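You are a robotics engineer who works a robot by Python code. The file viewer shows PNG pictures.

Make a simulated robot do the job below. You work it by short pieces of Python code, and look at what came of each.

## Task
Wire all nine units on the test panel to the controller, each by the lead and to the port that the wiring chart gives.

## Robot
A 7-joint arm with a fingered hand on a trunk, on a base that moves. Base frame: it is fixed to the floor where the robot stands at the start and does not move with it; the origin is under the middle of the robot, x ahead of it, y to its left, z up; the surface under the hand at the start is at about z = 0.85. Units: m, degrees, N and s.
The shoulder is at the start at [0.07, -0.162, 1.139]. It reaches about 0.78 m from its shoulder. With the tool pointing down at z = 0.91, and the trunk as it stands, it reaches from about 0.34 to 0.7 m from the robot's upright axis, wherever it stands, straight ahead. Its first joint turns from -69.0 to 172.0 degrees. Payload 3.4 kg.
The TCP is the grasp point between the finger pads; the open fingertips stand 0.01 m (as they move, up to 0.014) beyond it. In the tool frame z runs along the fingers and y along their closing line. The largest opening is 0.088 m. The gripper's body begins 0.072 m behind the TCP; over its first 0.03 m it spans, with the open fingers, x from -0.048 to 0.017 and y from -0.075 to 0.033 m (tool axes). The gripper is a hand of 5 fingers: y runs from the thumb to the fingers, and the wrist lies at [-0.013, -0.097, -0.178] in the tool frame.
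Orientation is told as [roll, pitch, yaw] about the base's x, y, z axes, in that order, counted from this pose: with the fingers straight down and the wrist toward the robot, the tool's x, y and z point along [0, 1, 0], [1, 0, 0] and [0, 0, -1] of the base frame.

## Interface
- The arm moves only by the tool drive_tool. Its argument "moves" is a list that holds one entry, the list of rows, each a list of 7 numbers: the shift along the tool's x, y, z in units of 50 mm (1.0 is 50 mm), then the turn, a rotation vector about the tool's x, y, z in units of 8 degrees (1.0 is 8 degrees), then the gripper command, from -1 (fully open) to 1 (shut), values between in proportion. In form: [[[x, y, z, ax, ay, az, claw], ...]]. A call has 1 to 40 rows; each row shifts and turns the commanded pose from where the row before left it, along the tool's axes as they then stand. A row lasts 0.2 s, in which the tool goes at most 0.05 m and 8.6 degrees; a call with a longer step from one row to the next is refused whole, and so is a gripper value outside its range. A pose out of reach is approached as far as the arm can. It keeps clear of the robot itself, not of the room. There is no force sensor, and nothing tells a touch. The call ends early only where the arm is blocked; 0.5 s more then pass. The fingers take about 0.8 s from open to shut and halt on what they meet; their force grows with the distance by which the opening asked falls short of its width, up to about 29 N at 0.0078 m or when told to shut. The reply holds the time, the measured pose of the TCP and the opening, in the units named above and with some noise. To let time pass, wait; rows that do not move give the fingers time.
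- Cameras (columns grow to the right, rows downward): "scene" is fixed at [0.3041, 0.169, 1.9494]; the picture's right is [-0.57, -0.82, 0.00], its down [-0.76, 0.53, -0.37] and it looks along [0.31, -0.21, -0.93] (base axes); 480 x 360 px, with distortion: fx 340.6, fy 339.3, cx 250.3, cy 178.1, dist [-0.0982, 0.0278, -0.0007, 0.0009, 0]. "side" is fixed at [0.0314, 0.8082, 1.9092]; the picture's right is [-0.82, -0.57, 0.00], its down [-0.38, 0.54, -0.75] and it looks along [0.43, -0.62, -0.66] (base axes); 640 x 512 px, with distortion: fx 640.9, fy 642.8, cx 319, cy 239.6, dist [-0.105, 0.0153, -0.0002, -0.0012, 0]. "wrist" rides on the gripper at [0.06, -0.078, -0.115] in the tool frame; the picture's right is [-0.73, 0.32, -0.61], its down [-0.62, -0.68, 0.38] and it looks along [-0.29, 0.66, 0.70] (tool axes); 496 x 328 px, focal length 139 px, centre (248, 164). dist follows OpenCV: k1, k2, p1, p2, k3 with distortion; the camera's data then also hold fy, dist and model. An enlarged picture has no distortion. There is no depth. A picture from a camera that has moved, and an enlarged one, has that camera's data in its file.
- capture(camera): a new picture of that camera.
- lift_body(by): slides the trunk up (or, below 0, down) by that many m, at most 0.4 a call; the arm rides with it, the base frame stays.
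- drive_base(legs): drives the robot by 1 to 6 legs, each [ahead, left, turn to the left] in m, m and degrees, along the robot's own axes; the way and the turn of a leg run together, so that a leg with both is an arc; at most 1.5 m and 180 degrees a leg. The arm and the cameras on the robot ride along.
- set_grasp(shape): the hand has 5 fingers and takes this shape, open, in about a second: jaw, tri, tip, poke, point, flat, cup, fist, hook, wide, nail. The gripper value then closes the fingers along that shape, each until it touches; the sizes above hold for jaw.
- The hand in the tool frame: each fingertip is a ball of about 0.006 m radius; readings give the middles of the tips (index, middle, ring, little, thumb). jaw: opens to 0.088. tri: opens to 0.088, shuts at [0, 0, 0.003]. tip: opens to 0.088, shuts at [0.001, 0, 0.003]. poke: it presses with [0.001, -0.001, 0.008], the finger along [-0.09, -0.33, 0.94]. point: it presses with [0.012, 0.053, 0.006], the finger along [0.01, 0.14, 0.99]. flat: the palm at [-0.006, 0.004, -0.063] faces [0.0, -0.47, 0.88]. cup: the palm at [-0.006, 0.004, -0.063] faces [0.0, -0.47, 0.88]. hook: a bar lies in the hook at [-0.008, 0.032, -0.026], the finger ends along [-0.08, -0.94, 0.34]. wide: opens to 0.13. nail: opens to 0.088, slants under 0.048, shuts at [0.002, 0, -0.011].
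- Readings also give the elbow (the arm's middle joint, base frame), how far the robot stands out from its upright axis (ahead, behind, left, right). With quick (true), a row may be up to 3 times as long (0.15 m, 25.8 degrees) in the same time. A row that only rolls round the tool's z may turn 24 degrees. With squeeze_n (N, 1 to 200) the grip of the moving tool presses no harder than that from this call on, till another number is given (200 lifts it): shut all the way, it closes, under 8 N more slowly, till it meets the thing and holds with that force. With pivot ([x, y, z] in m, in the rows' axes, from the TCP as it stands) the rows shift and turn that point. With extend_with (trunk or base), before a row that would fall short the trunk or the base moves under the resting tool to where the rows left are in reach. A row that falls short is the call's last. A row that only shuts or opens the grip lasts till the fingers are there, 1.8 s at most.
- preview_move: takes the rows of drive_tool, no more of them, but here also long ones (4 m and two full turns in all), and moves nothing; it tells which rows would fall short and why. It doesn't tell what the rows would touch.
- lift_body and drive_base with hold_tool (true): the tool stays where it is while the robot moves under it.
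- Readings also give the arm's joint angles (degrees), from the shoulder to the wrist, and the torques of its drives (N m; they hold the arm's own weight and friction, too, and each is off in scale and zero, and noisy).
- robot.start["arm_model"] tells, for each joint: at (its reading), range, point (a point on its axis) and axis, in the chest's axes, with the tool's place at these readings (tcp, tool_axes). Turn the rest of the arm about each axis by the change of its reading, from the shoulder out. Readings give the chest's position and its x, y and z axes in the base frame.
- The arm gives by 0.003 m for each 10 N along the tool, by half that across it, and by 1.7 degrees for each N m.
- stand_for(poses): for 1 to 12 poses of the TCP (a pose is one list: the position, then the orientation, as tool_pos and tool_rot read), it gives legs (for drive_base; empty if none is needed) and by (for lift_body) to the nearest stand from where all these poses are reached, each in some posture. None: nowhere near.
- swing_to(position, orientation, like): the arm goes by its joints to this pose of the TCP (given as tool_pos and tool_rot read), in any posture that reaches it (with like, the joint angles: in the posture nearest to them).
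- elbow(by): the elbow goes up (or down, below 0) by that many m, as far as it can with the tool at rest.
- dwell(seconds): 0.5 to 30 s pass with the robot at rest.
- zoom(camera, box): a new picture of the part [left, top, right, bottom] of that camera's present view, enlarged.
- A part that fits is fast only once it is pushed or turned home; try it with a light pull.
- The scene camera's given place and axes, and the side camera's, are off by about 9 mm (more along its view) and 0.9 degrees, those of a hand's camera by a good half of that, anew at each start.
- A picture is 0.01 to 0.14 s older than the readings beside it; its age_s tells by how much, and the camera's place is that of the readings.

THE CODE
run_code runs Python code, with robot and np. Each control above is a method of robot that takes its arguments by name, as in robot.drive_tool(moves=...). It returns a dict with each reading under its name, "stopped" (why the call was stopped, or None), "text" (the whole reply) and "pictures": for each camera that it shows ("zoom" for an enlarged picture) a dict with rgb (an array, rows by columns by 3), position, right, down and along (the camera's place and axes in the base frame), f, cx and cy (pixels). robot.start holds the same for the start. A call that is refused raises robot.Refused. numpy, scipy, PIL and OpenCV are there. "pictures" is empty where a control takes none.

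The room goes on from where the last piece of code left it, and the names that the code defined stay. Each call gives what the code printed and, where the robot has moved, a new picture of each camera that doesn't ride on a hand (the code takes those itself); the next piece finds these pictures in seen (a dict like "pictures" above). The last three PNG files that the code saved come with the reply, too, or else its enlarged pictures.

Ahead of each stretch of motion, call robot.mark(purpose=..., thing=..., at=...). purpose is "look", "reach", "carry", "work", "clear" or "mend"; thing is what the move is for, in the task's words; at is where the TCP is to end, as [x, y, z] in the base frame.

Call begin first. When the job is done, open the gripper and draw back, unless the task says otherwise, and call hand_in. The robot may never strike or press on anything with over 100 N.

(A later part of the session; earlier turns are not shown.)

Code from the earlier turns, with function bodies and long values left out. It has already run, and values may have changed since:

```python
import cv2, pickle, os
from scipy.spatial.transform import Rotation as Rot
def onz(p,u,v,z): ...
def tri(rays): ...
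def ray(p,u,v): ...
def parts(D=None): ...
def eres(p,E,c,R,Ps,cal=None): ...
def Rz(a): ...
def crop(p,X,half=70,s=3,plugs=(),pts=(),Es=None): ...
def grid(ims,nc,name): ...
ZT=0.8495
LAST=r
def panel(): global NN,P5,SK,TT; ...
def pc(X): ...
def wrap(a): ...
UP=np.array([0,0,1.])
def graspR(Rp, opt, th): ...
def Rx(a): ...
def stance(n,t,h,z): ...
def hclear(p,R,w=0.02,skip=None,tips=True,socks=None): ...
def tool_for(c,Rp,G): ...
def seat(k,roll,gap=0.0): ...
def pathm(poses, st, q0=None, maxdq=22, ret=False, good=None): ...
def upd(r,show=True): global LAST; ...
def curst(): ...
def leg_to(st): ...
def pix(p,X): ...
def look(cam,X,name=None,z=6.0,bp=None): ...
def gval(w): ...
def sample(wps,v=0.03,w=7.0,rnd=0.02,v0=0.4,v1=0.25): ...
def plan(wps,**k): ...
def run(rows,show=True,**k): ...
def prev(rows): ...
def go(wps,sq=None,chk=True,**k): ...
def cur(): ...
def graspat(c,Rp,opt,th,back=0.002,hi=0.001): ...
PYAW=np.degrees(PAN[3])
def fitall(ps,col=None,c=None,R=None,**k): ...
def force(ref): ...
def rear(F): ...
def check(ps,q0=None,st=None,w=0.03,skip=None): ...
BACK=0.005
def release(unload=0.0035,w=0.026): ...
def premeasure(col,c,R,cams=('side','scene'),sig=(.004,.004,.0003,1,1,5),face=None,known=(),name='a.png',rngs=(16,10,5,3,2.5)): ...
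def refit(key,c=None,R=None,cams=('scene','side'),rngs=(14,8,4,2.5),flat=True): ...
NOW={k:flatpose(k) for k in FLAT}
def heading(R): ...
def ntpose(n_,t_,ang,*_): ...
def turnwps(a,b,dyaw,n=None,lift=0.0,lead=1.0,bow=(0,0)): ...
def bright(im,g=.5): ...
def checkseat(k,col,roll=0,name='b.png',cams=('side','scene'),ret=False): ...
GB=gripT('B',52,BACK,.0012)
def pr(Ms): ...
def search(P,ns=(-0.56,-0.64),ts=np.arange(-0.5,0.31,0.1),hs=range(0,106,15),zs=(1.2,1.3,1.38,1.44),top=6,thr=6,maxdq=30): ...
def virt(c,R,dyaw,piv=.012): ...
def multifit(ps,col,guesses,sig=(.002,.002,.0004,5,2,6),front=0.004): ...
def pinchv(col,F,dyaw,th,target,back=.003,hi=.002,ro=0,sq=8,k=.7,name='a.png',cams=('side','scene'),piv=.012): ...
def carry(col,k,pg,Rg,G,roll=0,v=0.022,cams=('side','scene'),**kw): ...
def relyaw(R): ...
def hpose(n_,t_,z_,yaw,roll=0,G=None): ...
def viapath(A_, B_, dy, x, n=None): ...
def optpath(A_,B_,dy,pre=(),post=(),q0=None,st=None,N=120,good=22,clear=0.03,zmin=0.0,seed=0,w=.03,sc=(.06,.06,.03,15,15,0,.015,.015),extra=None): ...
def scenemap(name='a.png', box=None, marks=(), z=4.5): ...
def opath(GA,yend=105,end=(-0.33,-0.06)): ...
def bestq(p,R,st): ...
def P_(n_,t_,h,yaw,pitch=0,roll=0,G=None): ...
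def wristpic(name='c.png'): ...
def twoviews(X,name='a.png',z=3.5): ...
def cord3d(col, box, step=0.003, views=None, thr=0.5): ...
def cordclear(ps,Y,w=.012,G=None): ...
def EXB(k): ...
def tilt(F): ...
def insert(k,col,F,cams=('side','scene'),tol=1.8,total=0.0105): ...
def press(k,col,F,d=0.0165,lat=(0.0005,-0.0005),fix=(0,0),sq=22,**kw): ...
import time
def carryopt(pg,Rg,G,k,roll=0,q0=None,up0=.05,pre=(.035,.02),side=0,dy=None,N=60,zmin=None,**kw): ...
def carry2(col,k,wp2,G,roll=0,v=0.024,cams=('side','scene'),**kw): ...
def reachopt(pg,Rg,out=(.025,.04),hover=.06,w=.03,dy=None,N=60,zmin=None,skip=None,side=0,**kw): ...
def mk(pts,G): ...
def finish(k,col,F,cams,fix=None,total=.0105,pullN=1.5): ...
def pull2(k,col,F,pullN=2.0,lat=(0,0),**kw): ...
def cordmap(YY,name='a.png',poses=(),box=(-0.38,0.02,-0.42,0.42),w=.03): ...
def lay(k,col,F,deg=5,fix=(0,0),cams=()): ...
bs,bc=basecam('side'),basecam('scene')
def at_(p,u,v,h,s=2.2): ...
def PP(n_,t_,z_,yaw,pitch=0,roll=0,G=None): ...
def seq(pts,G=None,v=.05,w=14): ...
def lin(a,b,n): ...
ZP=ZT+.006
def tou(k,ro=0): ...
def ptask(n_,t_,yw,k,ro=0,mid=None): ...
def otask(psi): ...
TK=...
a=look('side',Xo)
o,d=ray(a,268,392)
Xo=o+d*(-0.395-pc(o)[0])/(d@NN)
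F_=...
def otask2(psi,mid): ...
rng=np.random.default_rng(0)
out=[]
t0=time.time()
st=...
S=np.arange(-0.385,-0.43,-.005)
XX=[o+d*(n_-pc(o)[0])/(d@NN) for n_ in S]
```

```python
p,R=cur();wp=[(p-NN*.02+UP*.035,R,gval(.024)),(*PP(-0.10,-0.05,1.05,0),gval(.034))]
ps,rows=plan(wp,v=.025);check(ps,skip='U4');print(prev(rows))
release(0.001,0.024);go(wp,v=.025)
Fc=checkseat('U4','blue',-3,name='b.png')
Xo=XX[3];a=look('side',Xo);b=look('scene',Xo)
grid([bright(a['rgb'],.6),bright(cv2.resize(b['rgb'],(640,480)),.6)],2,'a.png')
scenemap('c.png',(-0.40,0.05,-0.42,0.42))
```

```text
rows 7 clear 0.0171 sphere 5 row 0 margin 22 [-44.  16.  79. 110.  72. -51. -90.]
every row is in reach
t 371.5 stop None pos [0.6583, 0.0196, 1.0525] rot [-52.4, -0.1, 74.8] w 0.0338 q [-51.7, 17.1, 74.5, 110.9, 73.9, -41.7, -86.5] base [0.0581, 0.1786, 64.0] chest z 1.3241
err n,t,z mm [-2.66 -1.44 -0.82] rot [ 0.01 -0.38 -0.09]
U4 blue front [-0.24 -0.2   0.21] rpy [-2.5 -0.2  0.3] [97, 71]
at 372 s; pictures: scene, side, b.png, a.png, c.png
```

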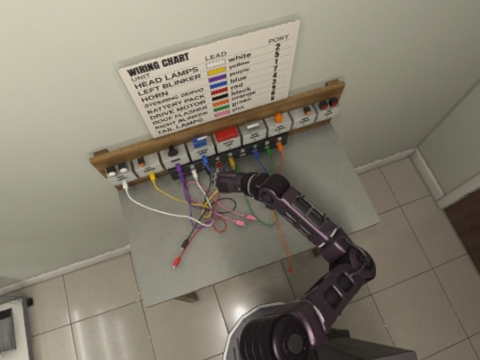

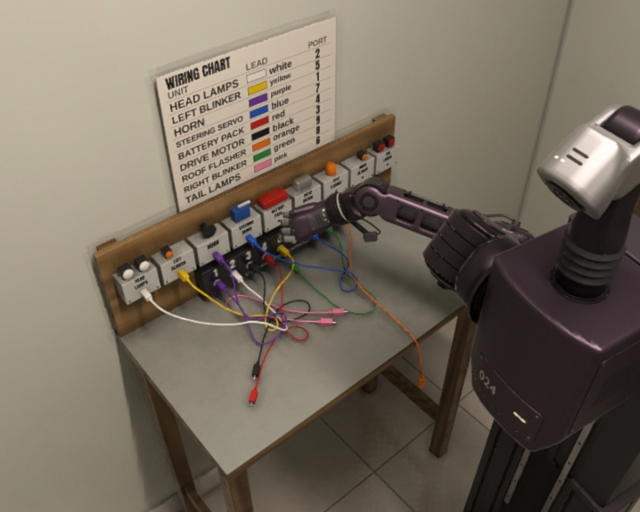

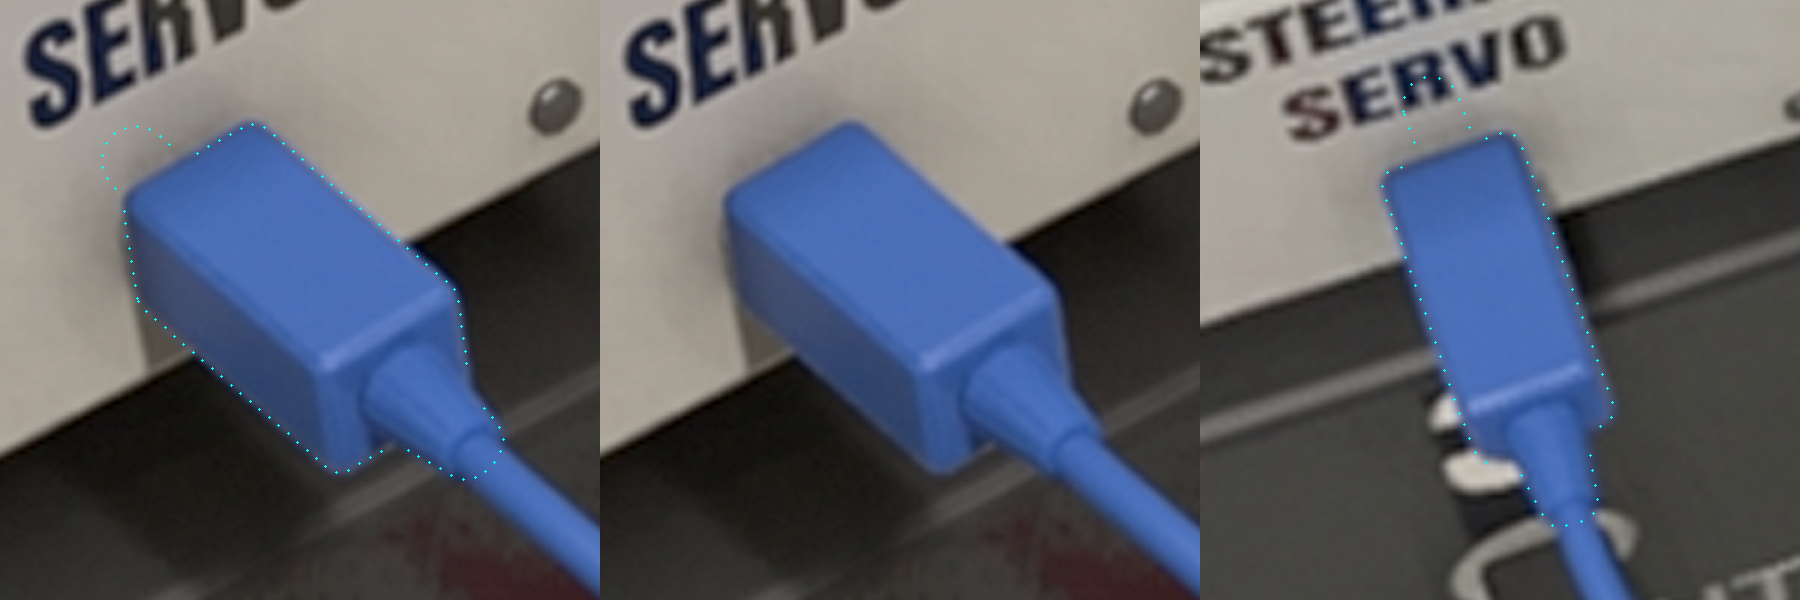

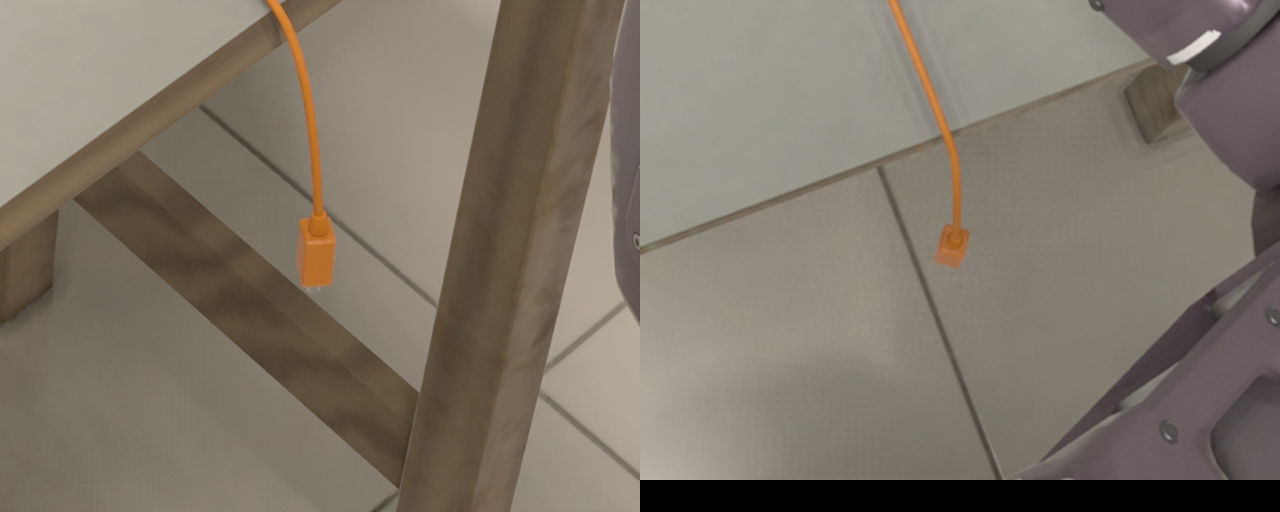

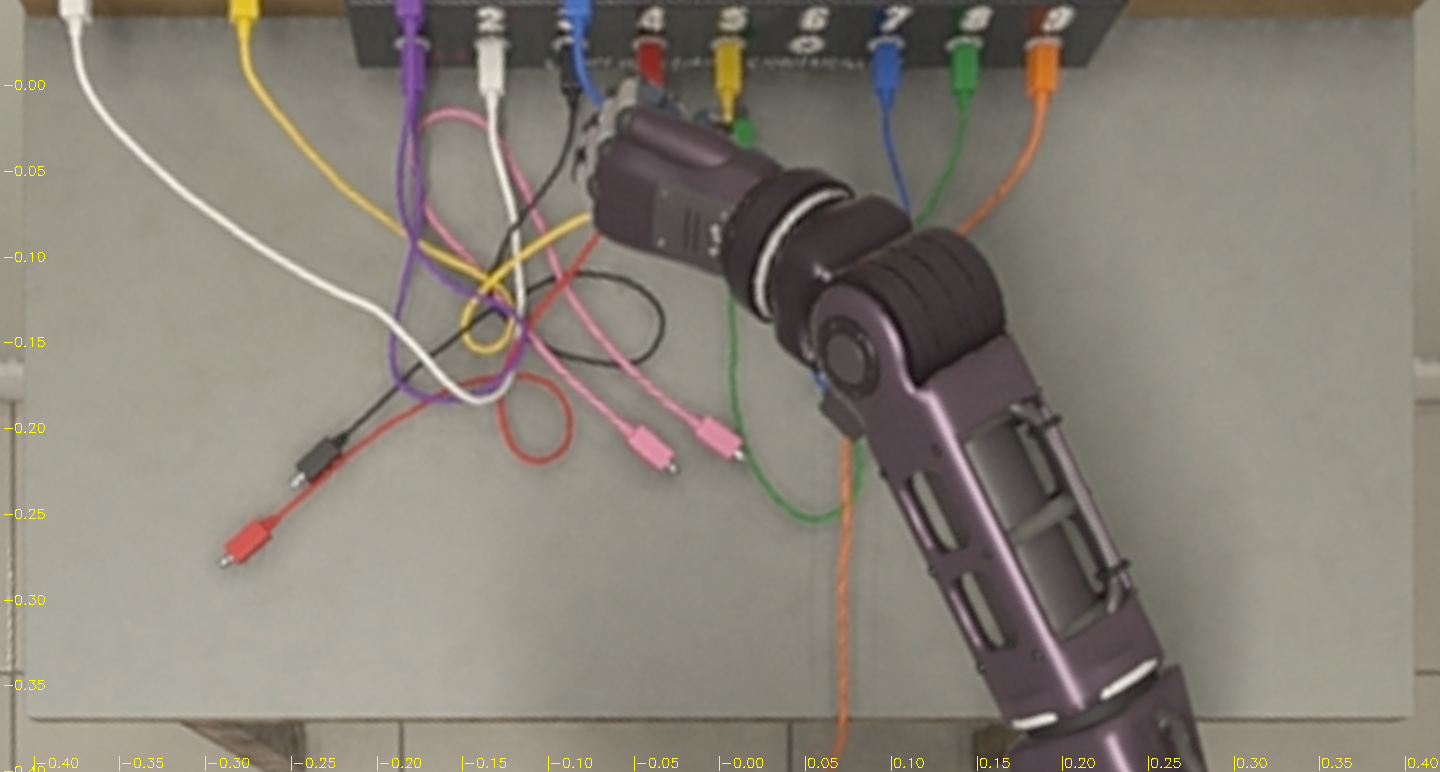

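```python
Xo,er=tri([ray(a,317,252),ray(b,313*.75,246*.75)]);print(pc(Xo),er)
R0=Rz(PYAW+138)@Rot.from_euler('y',85,degrees=True).as_matrix();Fo=fitall([a,b],'orange',Xo,R0,sig=(.004,.004,.004,15,8,8),rngs=(8,5,3,2.5),quiet=True)
Xo,Ro=Fo['c'],Fo['R'];up=Ro[:,2];print(pc(Xo).round(4),'up heading',round(wrap(np.degrees(np.arctan2(up[1],up[0]))-PYAW)),'axis',(Ro[:,0]@np.c_[NN,TT,UP]).round(2))
grid([bright(crop(p_,Xo,60,5,[(Xo,Ro)]),.6) for p_ in (a,b)],2,'a.png')
for ro in (0,-10,-20,-30,10,20):
    pg,Rg,G=graspat(Xo,Ro@Rx(ro),'B',52,BACK,0.0);up=(Ro@Rx(ro))[:,2];print(ro,round(wrap(np.degrees(np.arctan2(up[1],up[0]))-PYAW)),np.round(hclear(pg,Rg,.035),3),bestq(pg,Rg,stance(-0.7,0.15,77,1.3)))
```

```text
[-0.4041  0.0744  0.7412] [np.float64(0.0003841571323044566), np.float64(0.00038415713230462205)]
[-0.4033  0.0738  0.7412] up heading 137 axis [-0.09 -0.03 -1.  ]
0 137 [ 0.002 21.   ] (18, [48, 40, -125, 81, -82, 63, 80])
-10 147 [ 0.014 22.   ] (17, [50, 37, -130, 85, 91, -64, -97])
-20 157 [ 0.02 22.  ] (14, [49, 35, -130, 88, 82, -67, -95])
-30 167 [ 0.031 22.   ] (12, [50, 32, -135, 91, 76, -68, -92])
10 127 [-0.018 21.   ] (20, [48, 42, -125, 78, 107, -61, -103])
20 117 [-0.035 20.   ] (22, [48, 43, -125, 74, 117, -59, -106])
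at 372 s; pictures: a.png
```

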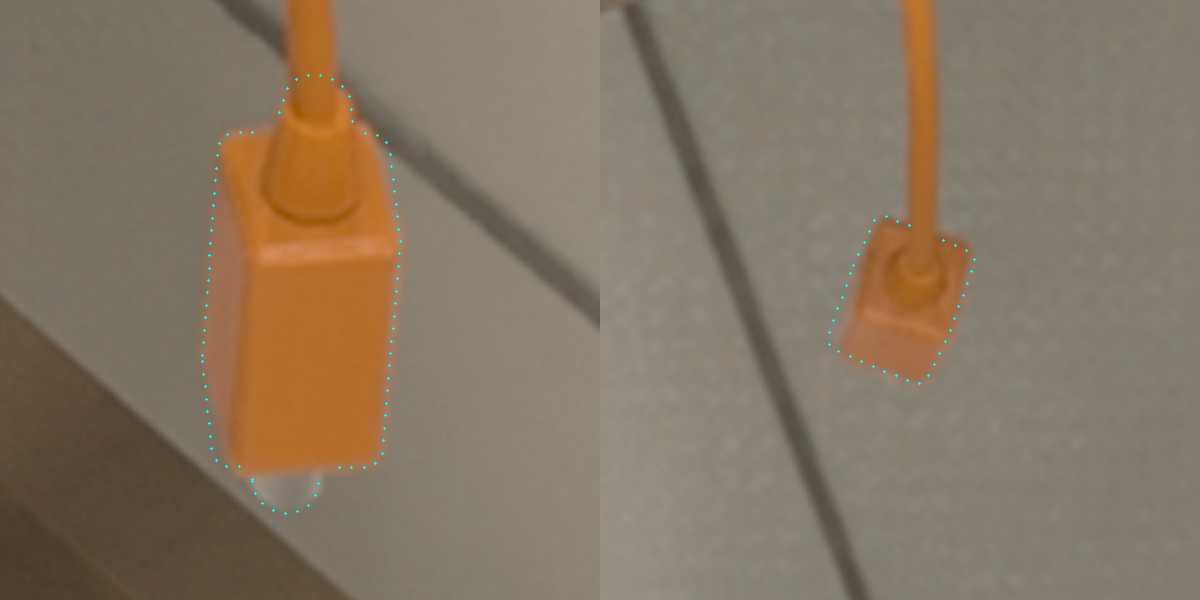

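```python
def opick(ro=-11,sl=7,th=53,X=None,R=None):
    X=Xo if X is None else X;R=Ro if R is None else R
    return graspat(X,R@Rx(ro)@Rz(sl),'B',th,BACK,0.0)
for sl in (0,7,-7):print(sl,np.round(hclear(*opick(sl=sl)[:2],.035),3))
SL=7 if hclear(*opick(sl=7)[:2],.035)[0]>hclear(*opick(sl=-7)[:2],.035)[0] else -7
def owps(mid,pg=None,Rg=None,G=None):
    if pg is None:pg,Rg,G=opick(sl=SL)
    q=pc(Xo);psi=147;b=(q[0]-.005,q[1],0.865,psi-mid[4]*.3,65);c_=(-0.35,q[1]+mid[5],0.935,psi-mid[4],mid[7]);m=(mid[0],mid[1],mid[2],psi*.45,mid[3]);d,e=tou('U7',mid[6])
    return [(pg,Rg),(pg+UP*.05-NN*.003,Rg)]+[PP(*a,G=G) for a in [b,c_]+lin(c_,m,2)+lin(m,d,2)+[e]]
def samp(wp,v=.05,w=14):return [wp[0][:2]]+[(a,b) for a,b,g in sample([(*wp[0][:2],0)]+[x[:2] for x in wp[1:]],v=v,w=w,v0=1,v1=1,rnd=.01)]
lo=np.array([-.27,-.02,.93,-15,0,-.06,-10,0]);hi_=np.array([-.14,.2,1.05,25,55,.05,0,45])
GT=[ptask(-0.2,0.015,0,'U8',ro) for ro in (0,-10)]
PT=[ptask(-0.213,-0.04,-119,'P6',-10,mid=(a_,b_,.96,yw)) for a_ in (-.16,-.12) for b_ in (-.02,.04) for yw in (-75,-55)]
def evs(s_,mid):
    st=stance(*s_);mo=pathm(samp(owps(mid)),st,maxdq=30)
    if mo<8:return (mo,-99,-99)
    return (mo,max(pathm(P,st,maxdq=30) for P in GT),max(pathm(P,st,maxdq=30) for P in PT[::3]))
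rng=np.random.default_rng(1);out=[];t0=time.time()
while time.time()-t0<40:
    if len(out)>25 and rng.random()<.7:
        b_=out[rng.integers(4)];s_=b_[2]+rng.normal(size=4)*[.015,.02,3,.015];mid=np.clip(b_[3]+rng.normal(size=8)*(hi_-lo)*.15,lo,hi_)
    else:s_=np.array([rng.uniform(-.8,-.66),rng.uniform(.03,.2),rng.uniform(65,90),rng.uniform(1.22,1.36)]);mid=rng.uniform(lo,hi_)
    e=evs(s_,mid)
    if e[0]>8:out.append((min(e)+.05*sum(e),e,s_,mid));out.sort(key=lambda a:-a[0])
for sc_,e,s_,mid in out[:8]:print(np.round(e),s_.round(3),mid.round(2))
```

```text
0 [ 0.014 22.   ]
7 [ 0.002 22.   ]
-7 [ 0.025 22.   ]
[18. 21. 18.] [-0.749  0.061 73.284  1.325] [ -0.21  -0.02   1.02   4.91  29.85  -0.05 -10.    20.48]
[17. 20. 19.] [-0.74   0.028 69.25   1.343] [-0.23  0.02  1.05  9.81 55.   -0.02 -9.88 27.61]
[17. 20. 18.] [-0.736  0.059 72.519  1.323] [-0.23 -0.01  1.04 12.   26.59 -0.05 -9.45 14.23]
[17. 23. 17.] [-0.744  0.04  66.936  1.345] [-0.23  0.06  1.04  2.07 50.11 -0.04 -5.83 25.1 ]
[17. 23. 18.] [-0.736  0.023 64.623  1.343] [-0.23  0.04  1.05  4.44 40.32 -0.05 -7.61 22.49]
[16. 19. 22.] [-0.742  0.011 67.329  1.321] [-0.24  0.    1.05  7.29 45.39 -0.06 -9.28 14.77]
[16. 19. 19.] [-0.735  0.081 75.496  1.311] [-0.25  0.05  1.02 15.   32.32 -0.03 -9.03  1.91]
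[16. 21. 16.] [-0.727  0.061 70.947  1.319] [-0.24  0.1   1.03 11.16 33.54 -0.03 -8.8   1.53]
at 372 s; pictures: none, as the robot has not moved
```

```python
S1=(-0.742,0.052,71.5,1.325);st1=stance(*S1);st0=curst();p,R=cur();leg=leg_to(st1);print(leg)
def ride(p,R,st0,st1,s):
    st=np.array(st0)*(1-s)+np.array(st1)*s;D=Rz(st[2]-st0[2]);return np.r_[st[:2],0]+D@(p-np.r_[st0[:2],0]),D@R
print([(pc(ride(p,R,st0,st1,s)[0]).round(3).tolist(),round(float(hclear(*ride(p,R,st0,st1,s),.034)[0]),3)) for s in (0,.5,1)])
def rakepose(n_,t_,h,yaw,th):
    X=P5+n_*NN+t_*TT;X[2]=ZT+h;R_=graspR(Rz(PYAW+yaw),'B',th);return X-R_@np.array([0,0,.003]),R_
p1,R1=ride(p,R,st0,st1,1);q0=np.array(LAST['joint angles'])
for yaw in (0,-20,-40,-60):
    print(yaw,[(th,round(pathm(samp([(p1,R1),rakepose(-0.228,0.045,.07,yaw,th),rakepose(-0.228,0.045,.007,yaw,th),rakepose(-0.31,0.045,.007,yaw,th),rakepose(-0.29,0.04,.05,yaw,th),PP(-0.175,0.02,ZP+.04,0),PP(-0.17,0.02,ZP,0)]),st1,q0=q0,maxdq=30))) for th in (15,25,35,45,52)])
print(bestq(*PP(-0.17,0.02,ZP,0),st1),bestq(*PP(-0.17,0.02,ZP,-15),st1))
```

```text
[-0.10037807082243008, -0.010751139935607312, -7.864170962557523]
[([-0.109, -0.053, 1.053], 0.077), ([-0.118, 0.04, 1.053], 0.11), ([-0.129, 0.132, 1.053], 0.12)]
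0 [(15, 20), (25, 13), (35, 10), (45, 6), (52, 2)]
-20 [(15, 17), (25, 12), (35, 10), (45, 9), (52, 10)]
-40 [(15, 15), (25, 14), (35, 15), (45, 15), (52, 15)]
-60 [(15, 17), (25, 16), (35, 12), (45, -99), (52, -99)]
(32, [-34, 11, 47, 92, 77, -24, -117]) (32, [-32, 9, 42, 97, 22, -18, -58])
at 372 s; pictures: none, as the robot has not moved
```

```python
RK=(-35,30);pk,Rk=rakepose(-0.229,0.046,.007,*RK)
robot.mark(purpose='reach',thing='cord of the green lead, to draw its plug out from under the other cords',at=[float(a) for a in pk])
r=upd(robot.drive_base(legs=[leg]));print(r['text'][:200]);print(np.round(curst(),3),np.round(st1,3))
p,R=cur();A_=(p,R);B_=(pk+UP*.09-NN*.01,Rk)
wp=[(*a,gval(.002)) for a in turnwps(A_,B_,wrap(heading(Rk)-heading(R)),n=3)]+[(pk+UP*.022,Rk)]
ps,rows=plan(wp,v=.025);check(ps,w=.01);print(prev(rows))
scenemap('a.png',(-0.40,0.05,-0.3,0.42))
```

```text
t 373.2 stop None pos [0.5872, -0.1566, 1.053] rot [-52.3, -0.2, 66.7] w 0.0337 q [-51.8, 17.3, 74.5, 110.9, 73.7, -41.8, -86.3] base [0.0154, 0.0889, 56.1] chest z 1.325
t: 373.2
tool_pos: [0.5872, -0.1566, 1.053]
tool_rot: [-52.3, -0.2, 66.7]
width: 0.0337
shape: tip
fingertips: [[0.0003, 0.0233, 0.0027], [-0.0072, -0.0049, -0.0401], [-0.0203, -0.0061, -0.0468], [-0.
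[ 0.018  0.083 56.167  1.325] [ 0.019  0.084 56.363  1.325]
rows 12 clear 0.0225 sphere 0 row 11 margin 16 [-39.   8.  43. 114.  15. -44. -21.]
every row is in reach
at 373 s; pictures: scene, side, a.png
```

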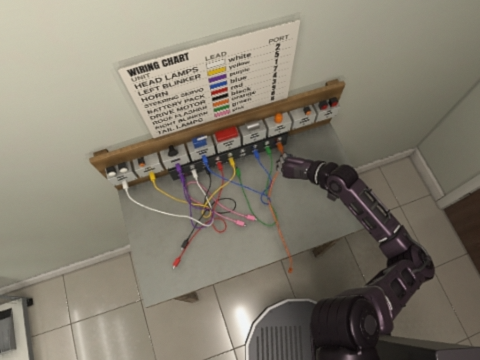

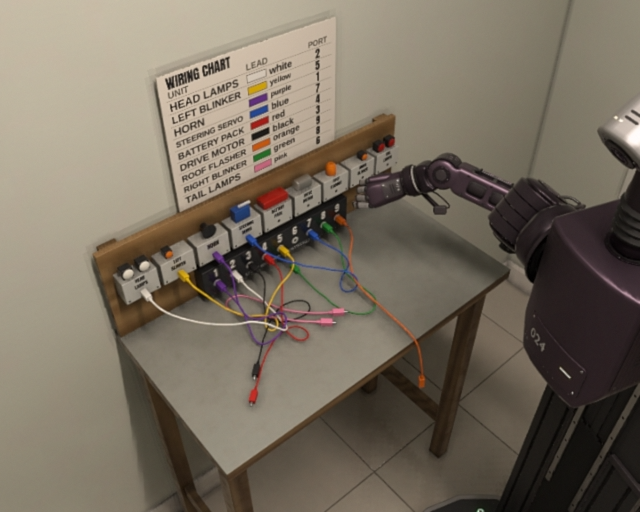

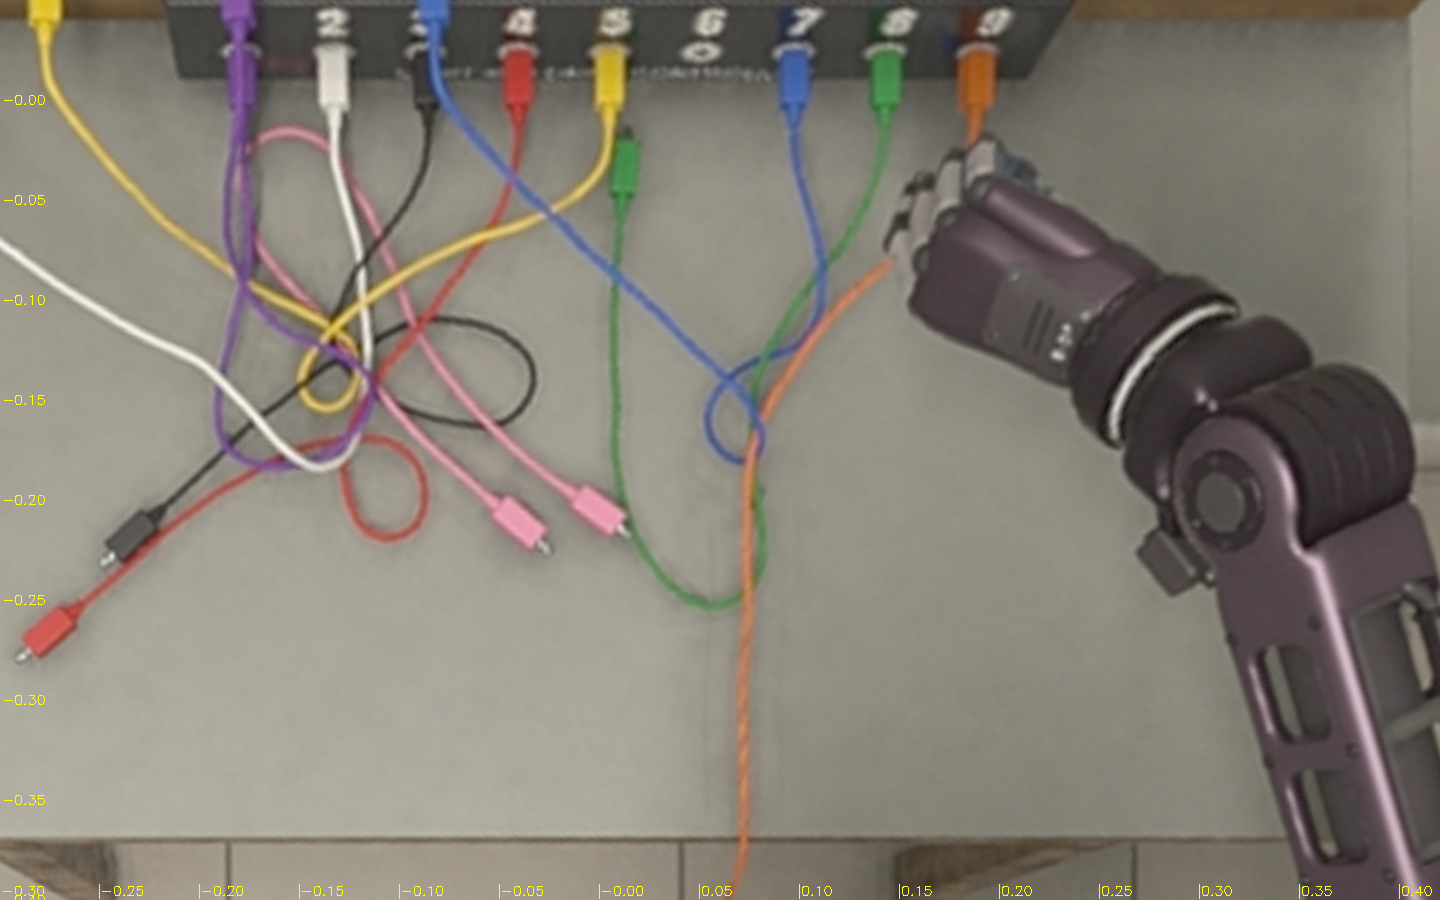

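```python
Xh=ntpose(-0.14,-0.08,0)[0]+UP*.02;HEAP=[look('side',Xh,z=3.5),look('scene',Xh,z=3.8)]
Xh=ntpose(-0.16,0.05,0)[0]+UP*.02;HEAP2=[look('side',Xh,z=4),look('scene',Xh,z=4.5)]
refit(('pink',0),*NOW[('pink',0)]);refit(('pink',1),*NOW[('pink',1)])
go(wp,v=.025)
c0,R0=NOW[('pink',0)];F=premeasure('pink',c0,R0,cams=('side',),sig=(.0004,.0004,.0003,1,1,2),name='a.png')
p,R=cur();tips=np.array(LAST['fingertips']);print('tips n,t,h',[(pc(p+R@tips[i])-[0,0,ZT]).round(4) for i in (0,4)])
wristpic('b.png')
```

```text
('pink', 0) n,t,z [-0.2073 -0.0013  0.8585] rpy [  -0.3    0.5 -140.7] rel yaw -126 moved 0.2 [90, 140]
('pink', 1) n,t,z [-0.2134 -0.0409  0.8596] rpy [  -0.3    3.6 -145.2] rel yaw -130 moved 1.1 [90, 143]
t 376.4 stop None pos [0.5153, -0.0428, 0.8847] rot [-30.0, 0.2, 40.0] w 0.0007 q [-41.1, 9.7, 41.9, 114.8, 13.3, -43.7, -17.2] base [0.0154, 0.0888, 56.1] chest z 1.3255
err n,t,z mm [ 0.2  -0.11  0.77] rot [-0.07  0.2   0.05]
cam shift [ 0.75 -0.56 -0.26] sd [0.3  0.32 0.7 ] face [(0, None)]
plug [('wrist', 131, 0.12), ('side', 131, 0.21)] sd [0.13 0.19 0.24 0.85 0.46 0.44]
plug moved mm [-0.  -0.1  0.1] turned [ 0.1  0.3 -0.1]
tips n,t,h [array([-0.2248,  0.0402,  0.0288]), array([-0.232 ,  0.0514,  0.0304])]
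at 376 s; pictures: scene, side, a.png, b.png
```

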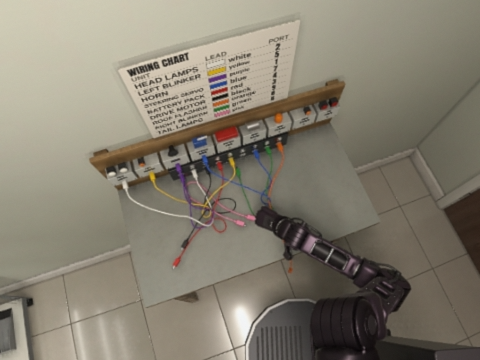

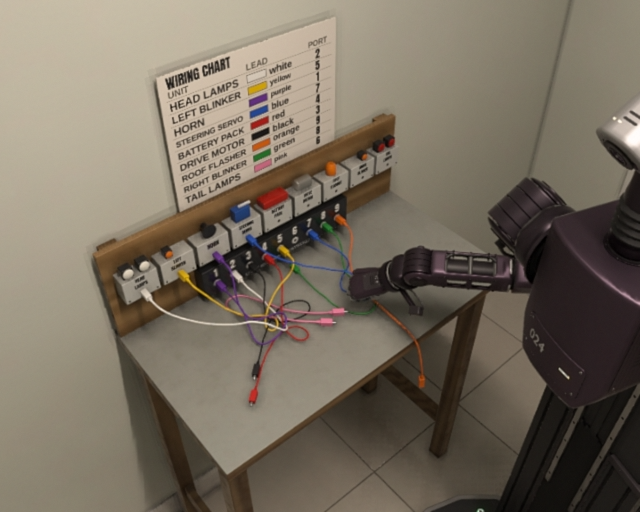

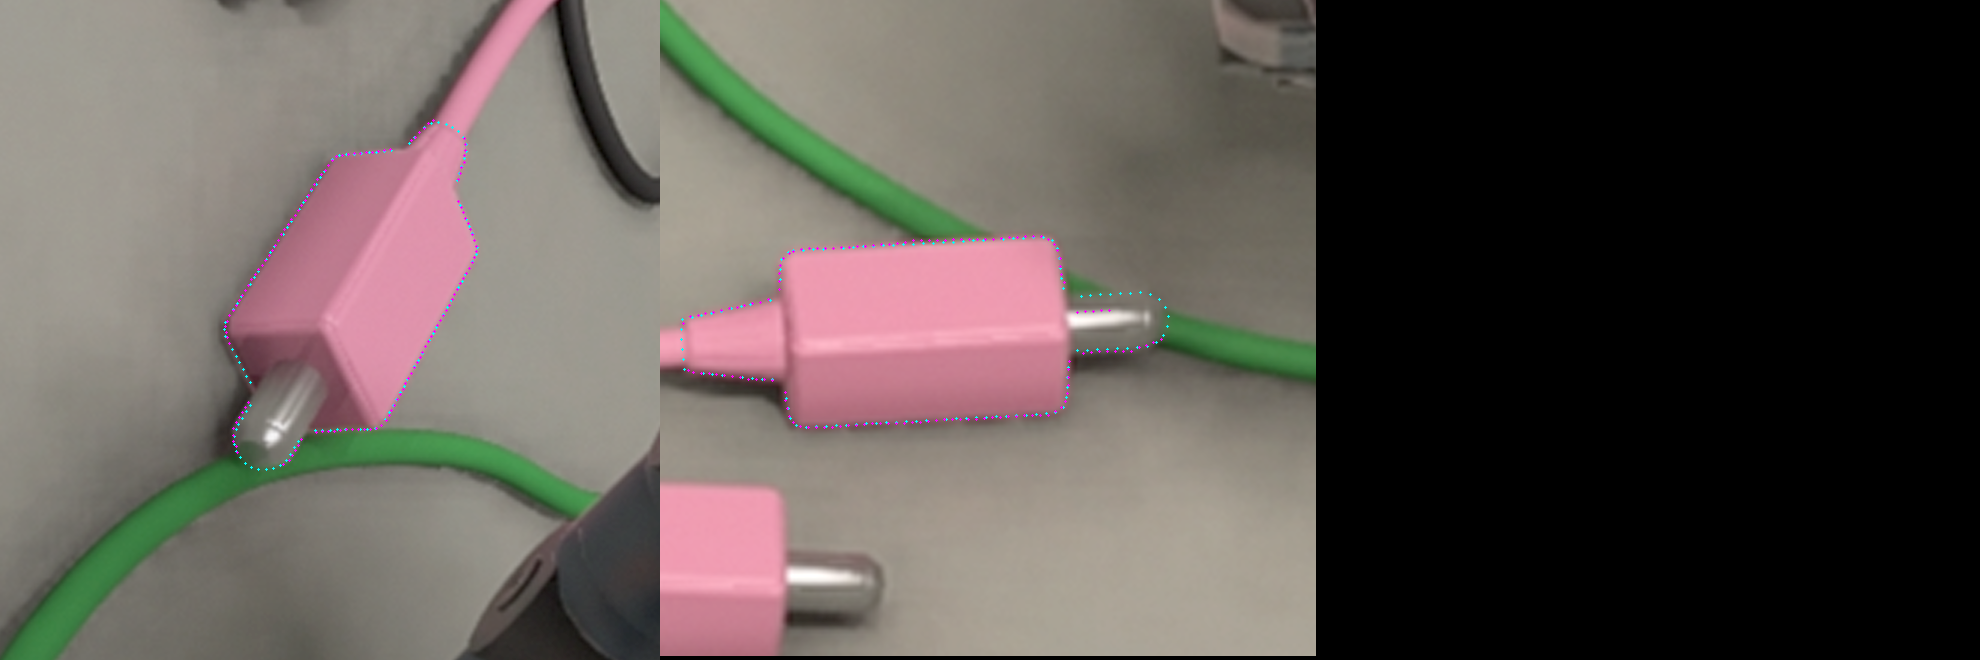

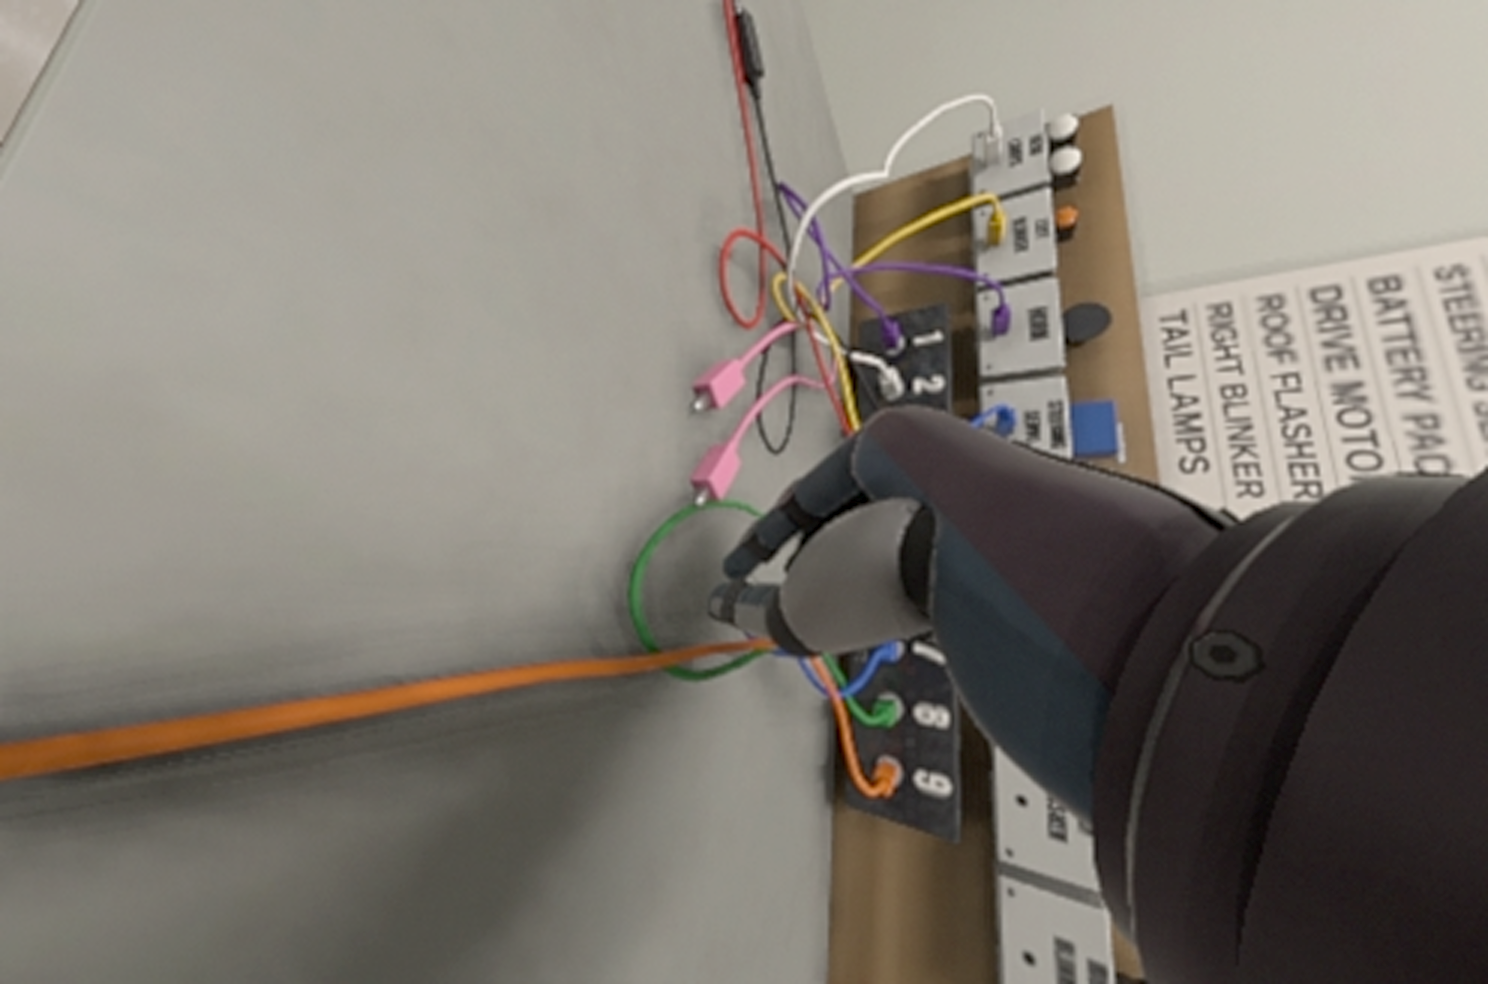

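```python
p,R=cur();TREF=np.array(LAST['joint torques']);pd=p-UP*.0222-NN*.002;pe=pd-NN*.068+TT*.002
robot.mark(purpose='work',thing='cord of the green lead, drawn out',at=[float(a) for a in pe])
ps,rows=plan([(pd,R),(pe,R)],v=.009,rnd=.003);check(ps,w=.01);print(prev(rows))
if prev(rows).startswith('every'):
    run(rows);print('force',force(TREF));p,R=cur();tips=np.array(LAST['fingertips']);print('tips n,t,h',[(pc(p+R@tips[i])-[0,0,ZT]).round(4) for i in (0,4)])
    twoviews(ntpose(-0.2,0.04,0)[0],'a.png',z=3.5);wristpic('b.png')
```

```text
rows 12 clear 0.0013 sphere 0 row 3 margin 15 [-51.   8.  28. 119.  -7. -39.   6.]
every row is in reach
t 379.9 stop None pos [0.4497, -0.0273, 0.8615] rot [-30.1, 0.1, 40.0] w 0.0 q [-53.2, 13.0, 24.6, 119.1, -12.3, -39.4, 15.5] base [0.0154, 0.0888, 56.1] chest z 1.3256
force [-5.8  1.4  1.5]
tips n,t,h [array([-0.2944,  0.0419,  0.0053]), array([-0.303 ,  0.054 ,  0.0058])]
at 380 s; pictures: scene, side, a.png, b.png
```

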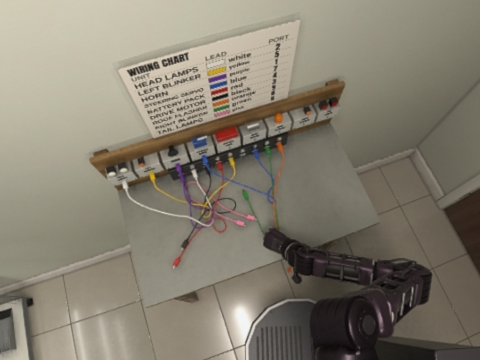

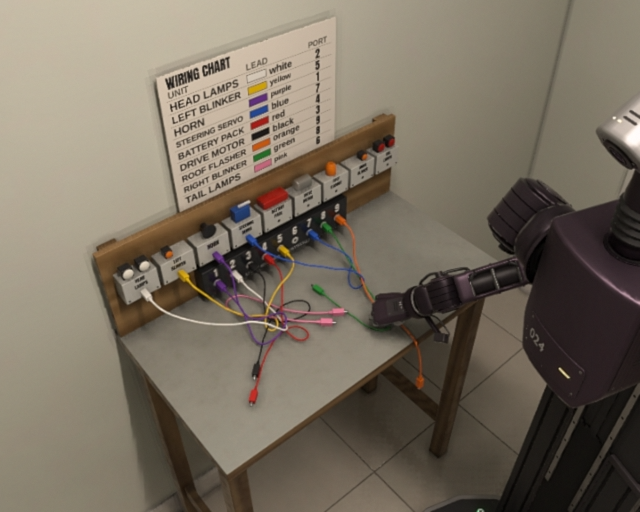

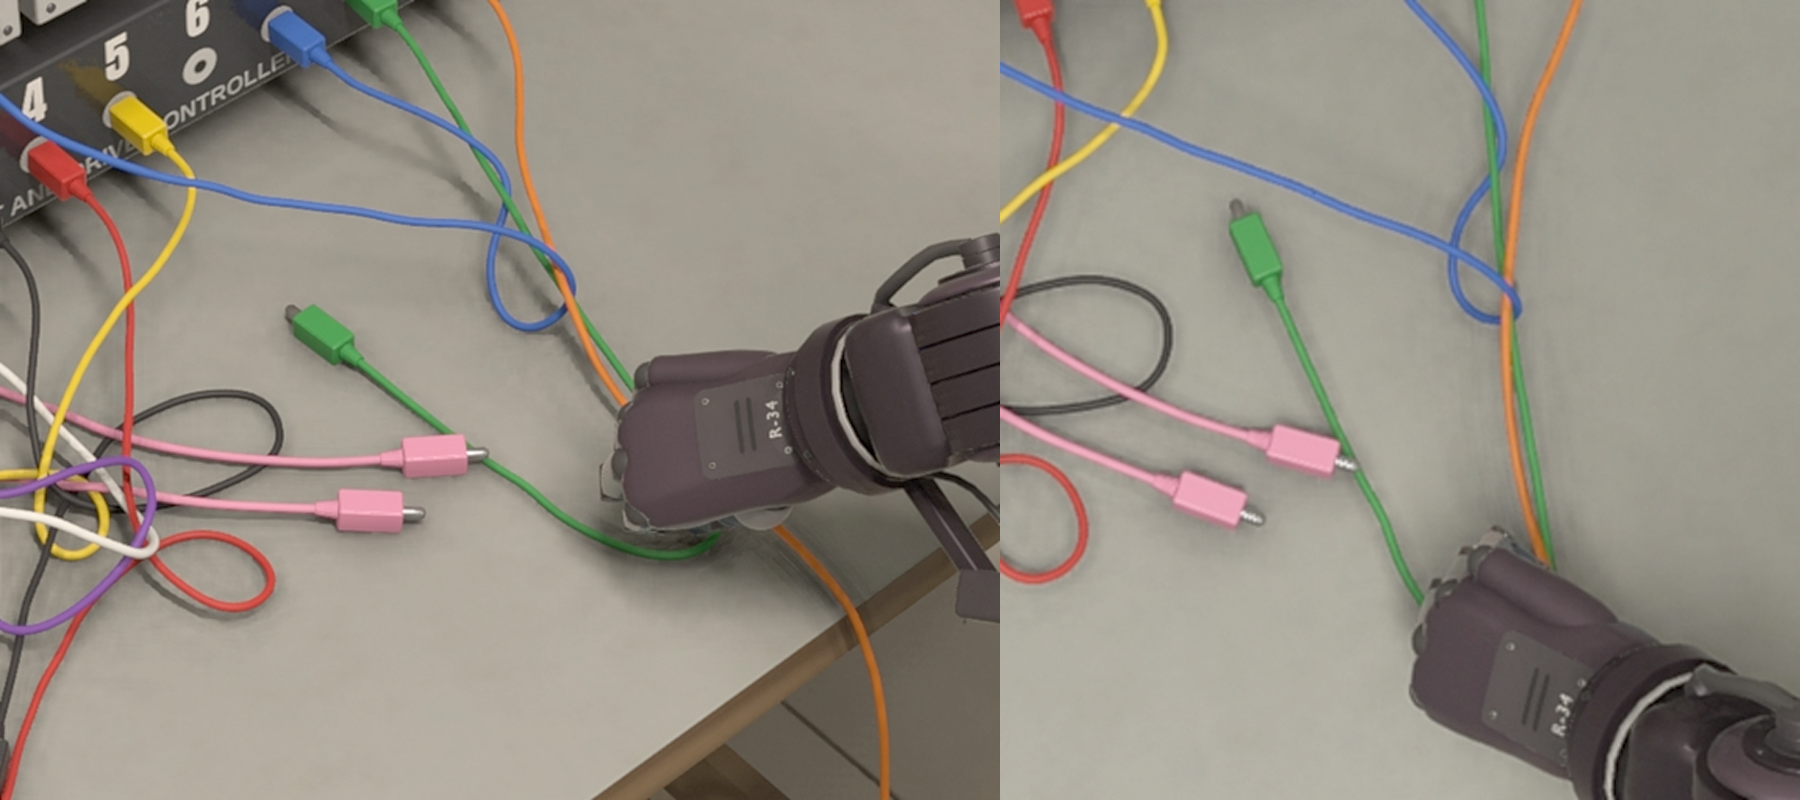

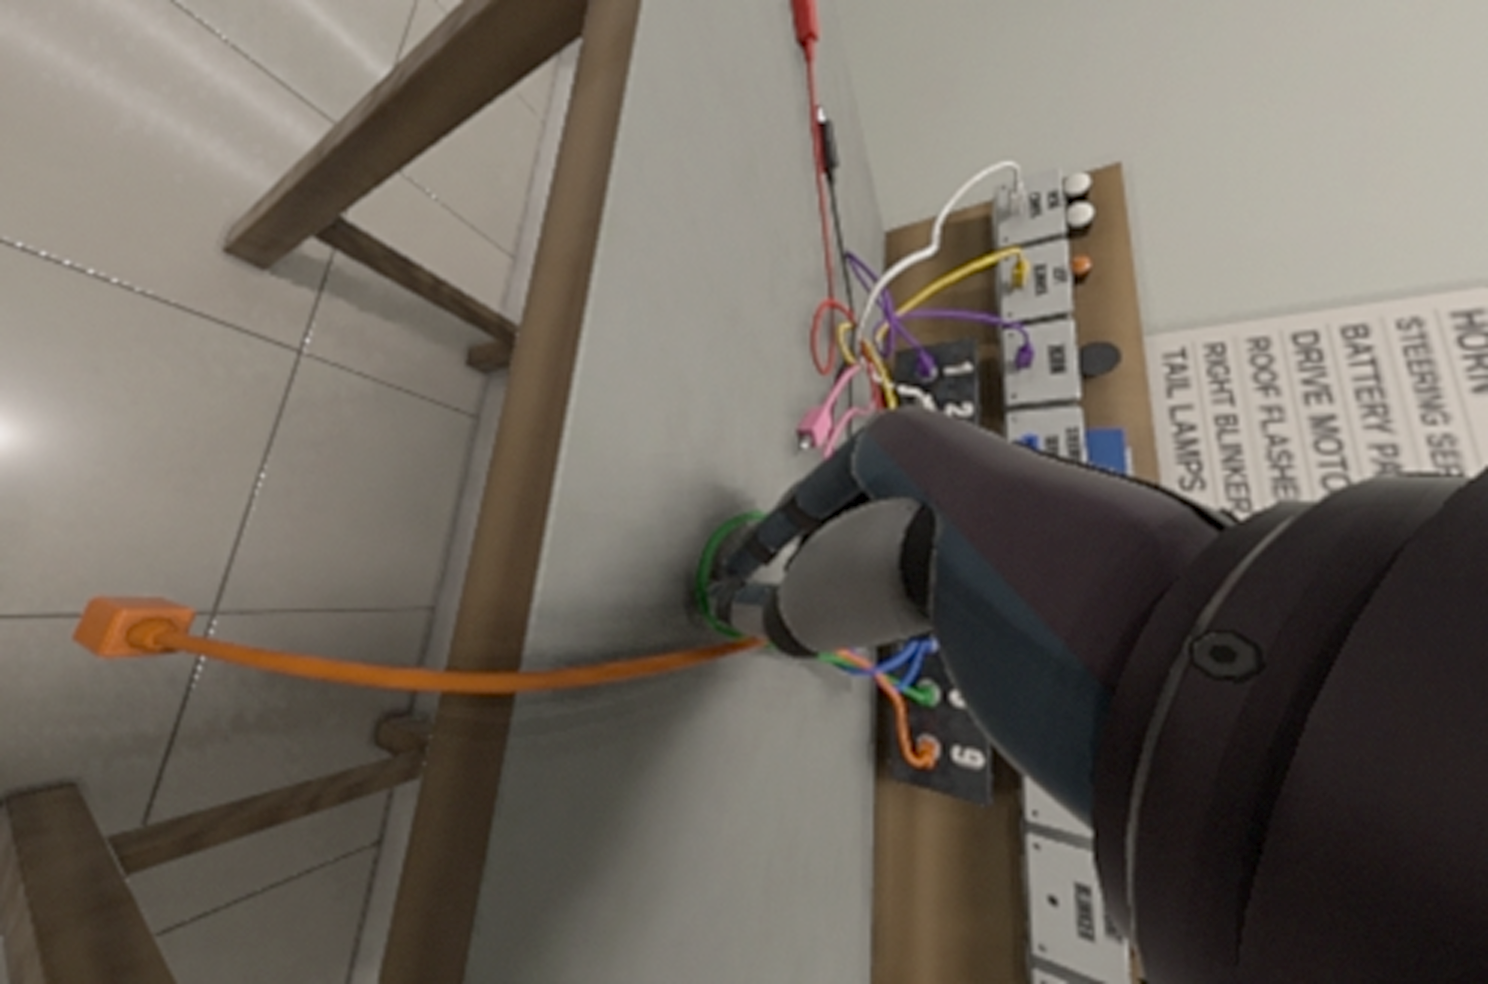

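```python
ims=refit(('green','f'),*ntpose(-0.118,0.003,5),rngs=(24,14,8,4,2.5));grid(ims,2,'b.png')
Xw=ntpose(-0.13,0.03,0)[0]+UP*.04;VV=[look('side',Xw,z=4),look('scene',Xw,z=4.5)]
YY={col:cord3d(col,(-0.26,-0.04,-0.1,0.16,0.853,0.99),views=VV,step=.002) for col in ('blue','orange')}
c0,R0=NOW[('pink',0)];YY['pink']=np.array([c0+R0@[x_,y_,.005] for x_ in np.arange(-.013,.0131,.003) for y_ in (-.006,0,.006)]+[c0+R0@[x_,0,.002] for x_ in (.016,.02,.022)])
cordmap(YY,'a.png',[PP(-0.165,0.011,ZP,0)],box=(-0.34,0.0,-0.2,0.3),w=.024)
for n_ in (-0.15,-0.16,-0.17,-0.18):
    for yw in (0,-12):
        P=[(*PP(n_,0.003+(-0.118-n_)*.16,ZP+h,yw),0) for h in (0,.02,.04,.06,.08)];print(n_,yw,'blue',cordclear(P,YY['blue'],.024,G=GB),'pink',cordclear(P[:1],YY['pink'],.024),'orange',cordclear(P[:1],YY['orange'],.024))
```

```text
('green', 'f') n,t,z [-0.1254  0.0087  0.8582] rpy [ -1.5   0.6 -11.9] rel yaw 3 moved 9.3 [75, 114]
-0.15 0 blue (np.float64(0.0038), 18, 0) pink (np.float64(0.014), 2, 0) orange (np.float64(0.0193), 18, 0)
-0.15 -12 blue (np.float64(0.0035), 27, 4) pink (np.float64(0.0213), 2, 0) orange (np.float64(0.0316), 18, 0)
-0.16 0 blue (np.float64(0.0102), 27, 4) pink (np.float64(0.0092), 2, 0) orange (np.float64(0.0215), 18, 0)
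-0.16 -12 blue (np.float64(0.0091), 27, 4) pink (np.float64(0.015), 2, 0) orange (np.float64(0.0316), 18, 0)
-0.17 0 blue (np.float64(0.0146), 6, 4) pink (np.float64(0.0012), 1, 0) orange (np.float64(0.0206), 8, 0)
-0.17 -12 blue (np.float64(0.0157), 27, 3) pink (np.float64(0.0064), 1, 0) orange (np.float64(0.0294), 7, 0)
-0.18 0 blue (np.float64(0.0159), 6, 3) pink (np.float64(-0.0026), 1, 0) orange (np.float64(0.0177), 7, 0)
-0.18 -12 blue (np.float64(0.0209), 6, 3) pink (np.float64(-0.0015), 1, 0) orange (np.float64(0.0257), 7, 0)
at 380 s; pictures: b.png, a.png
```

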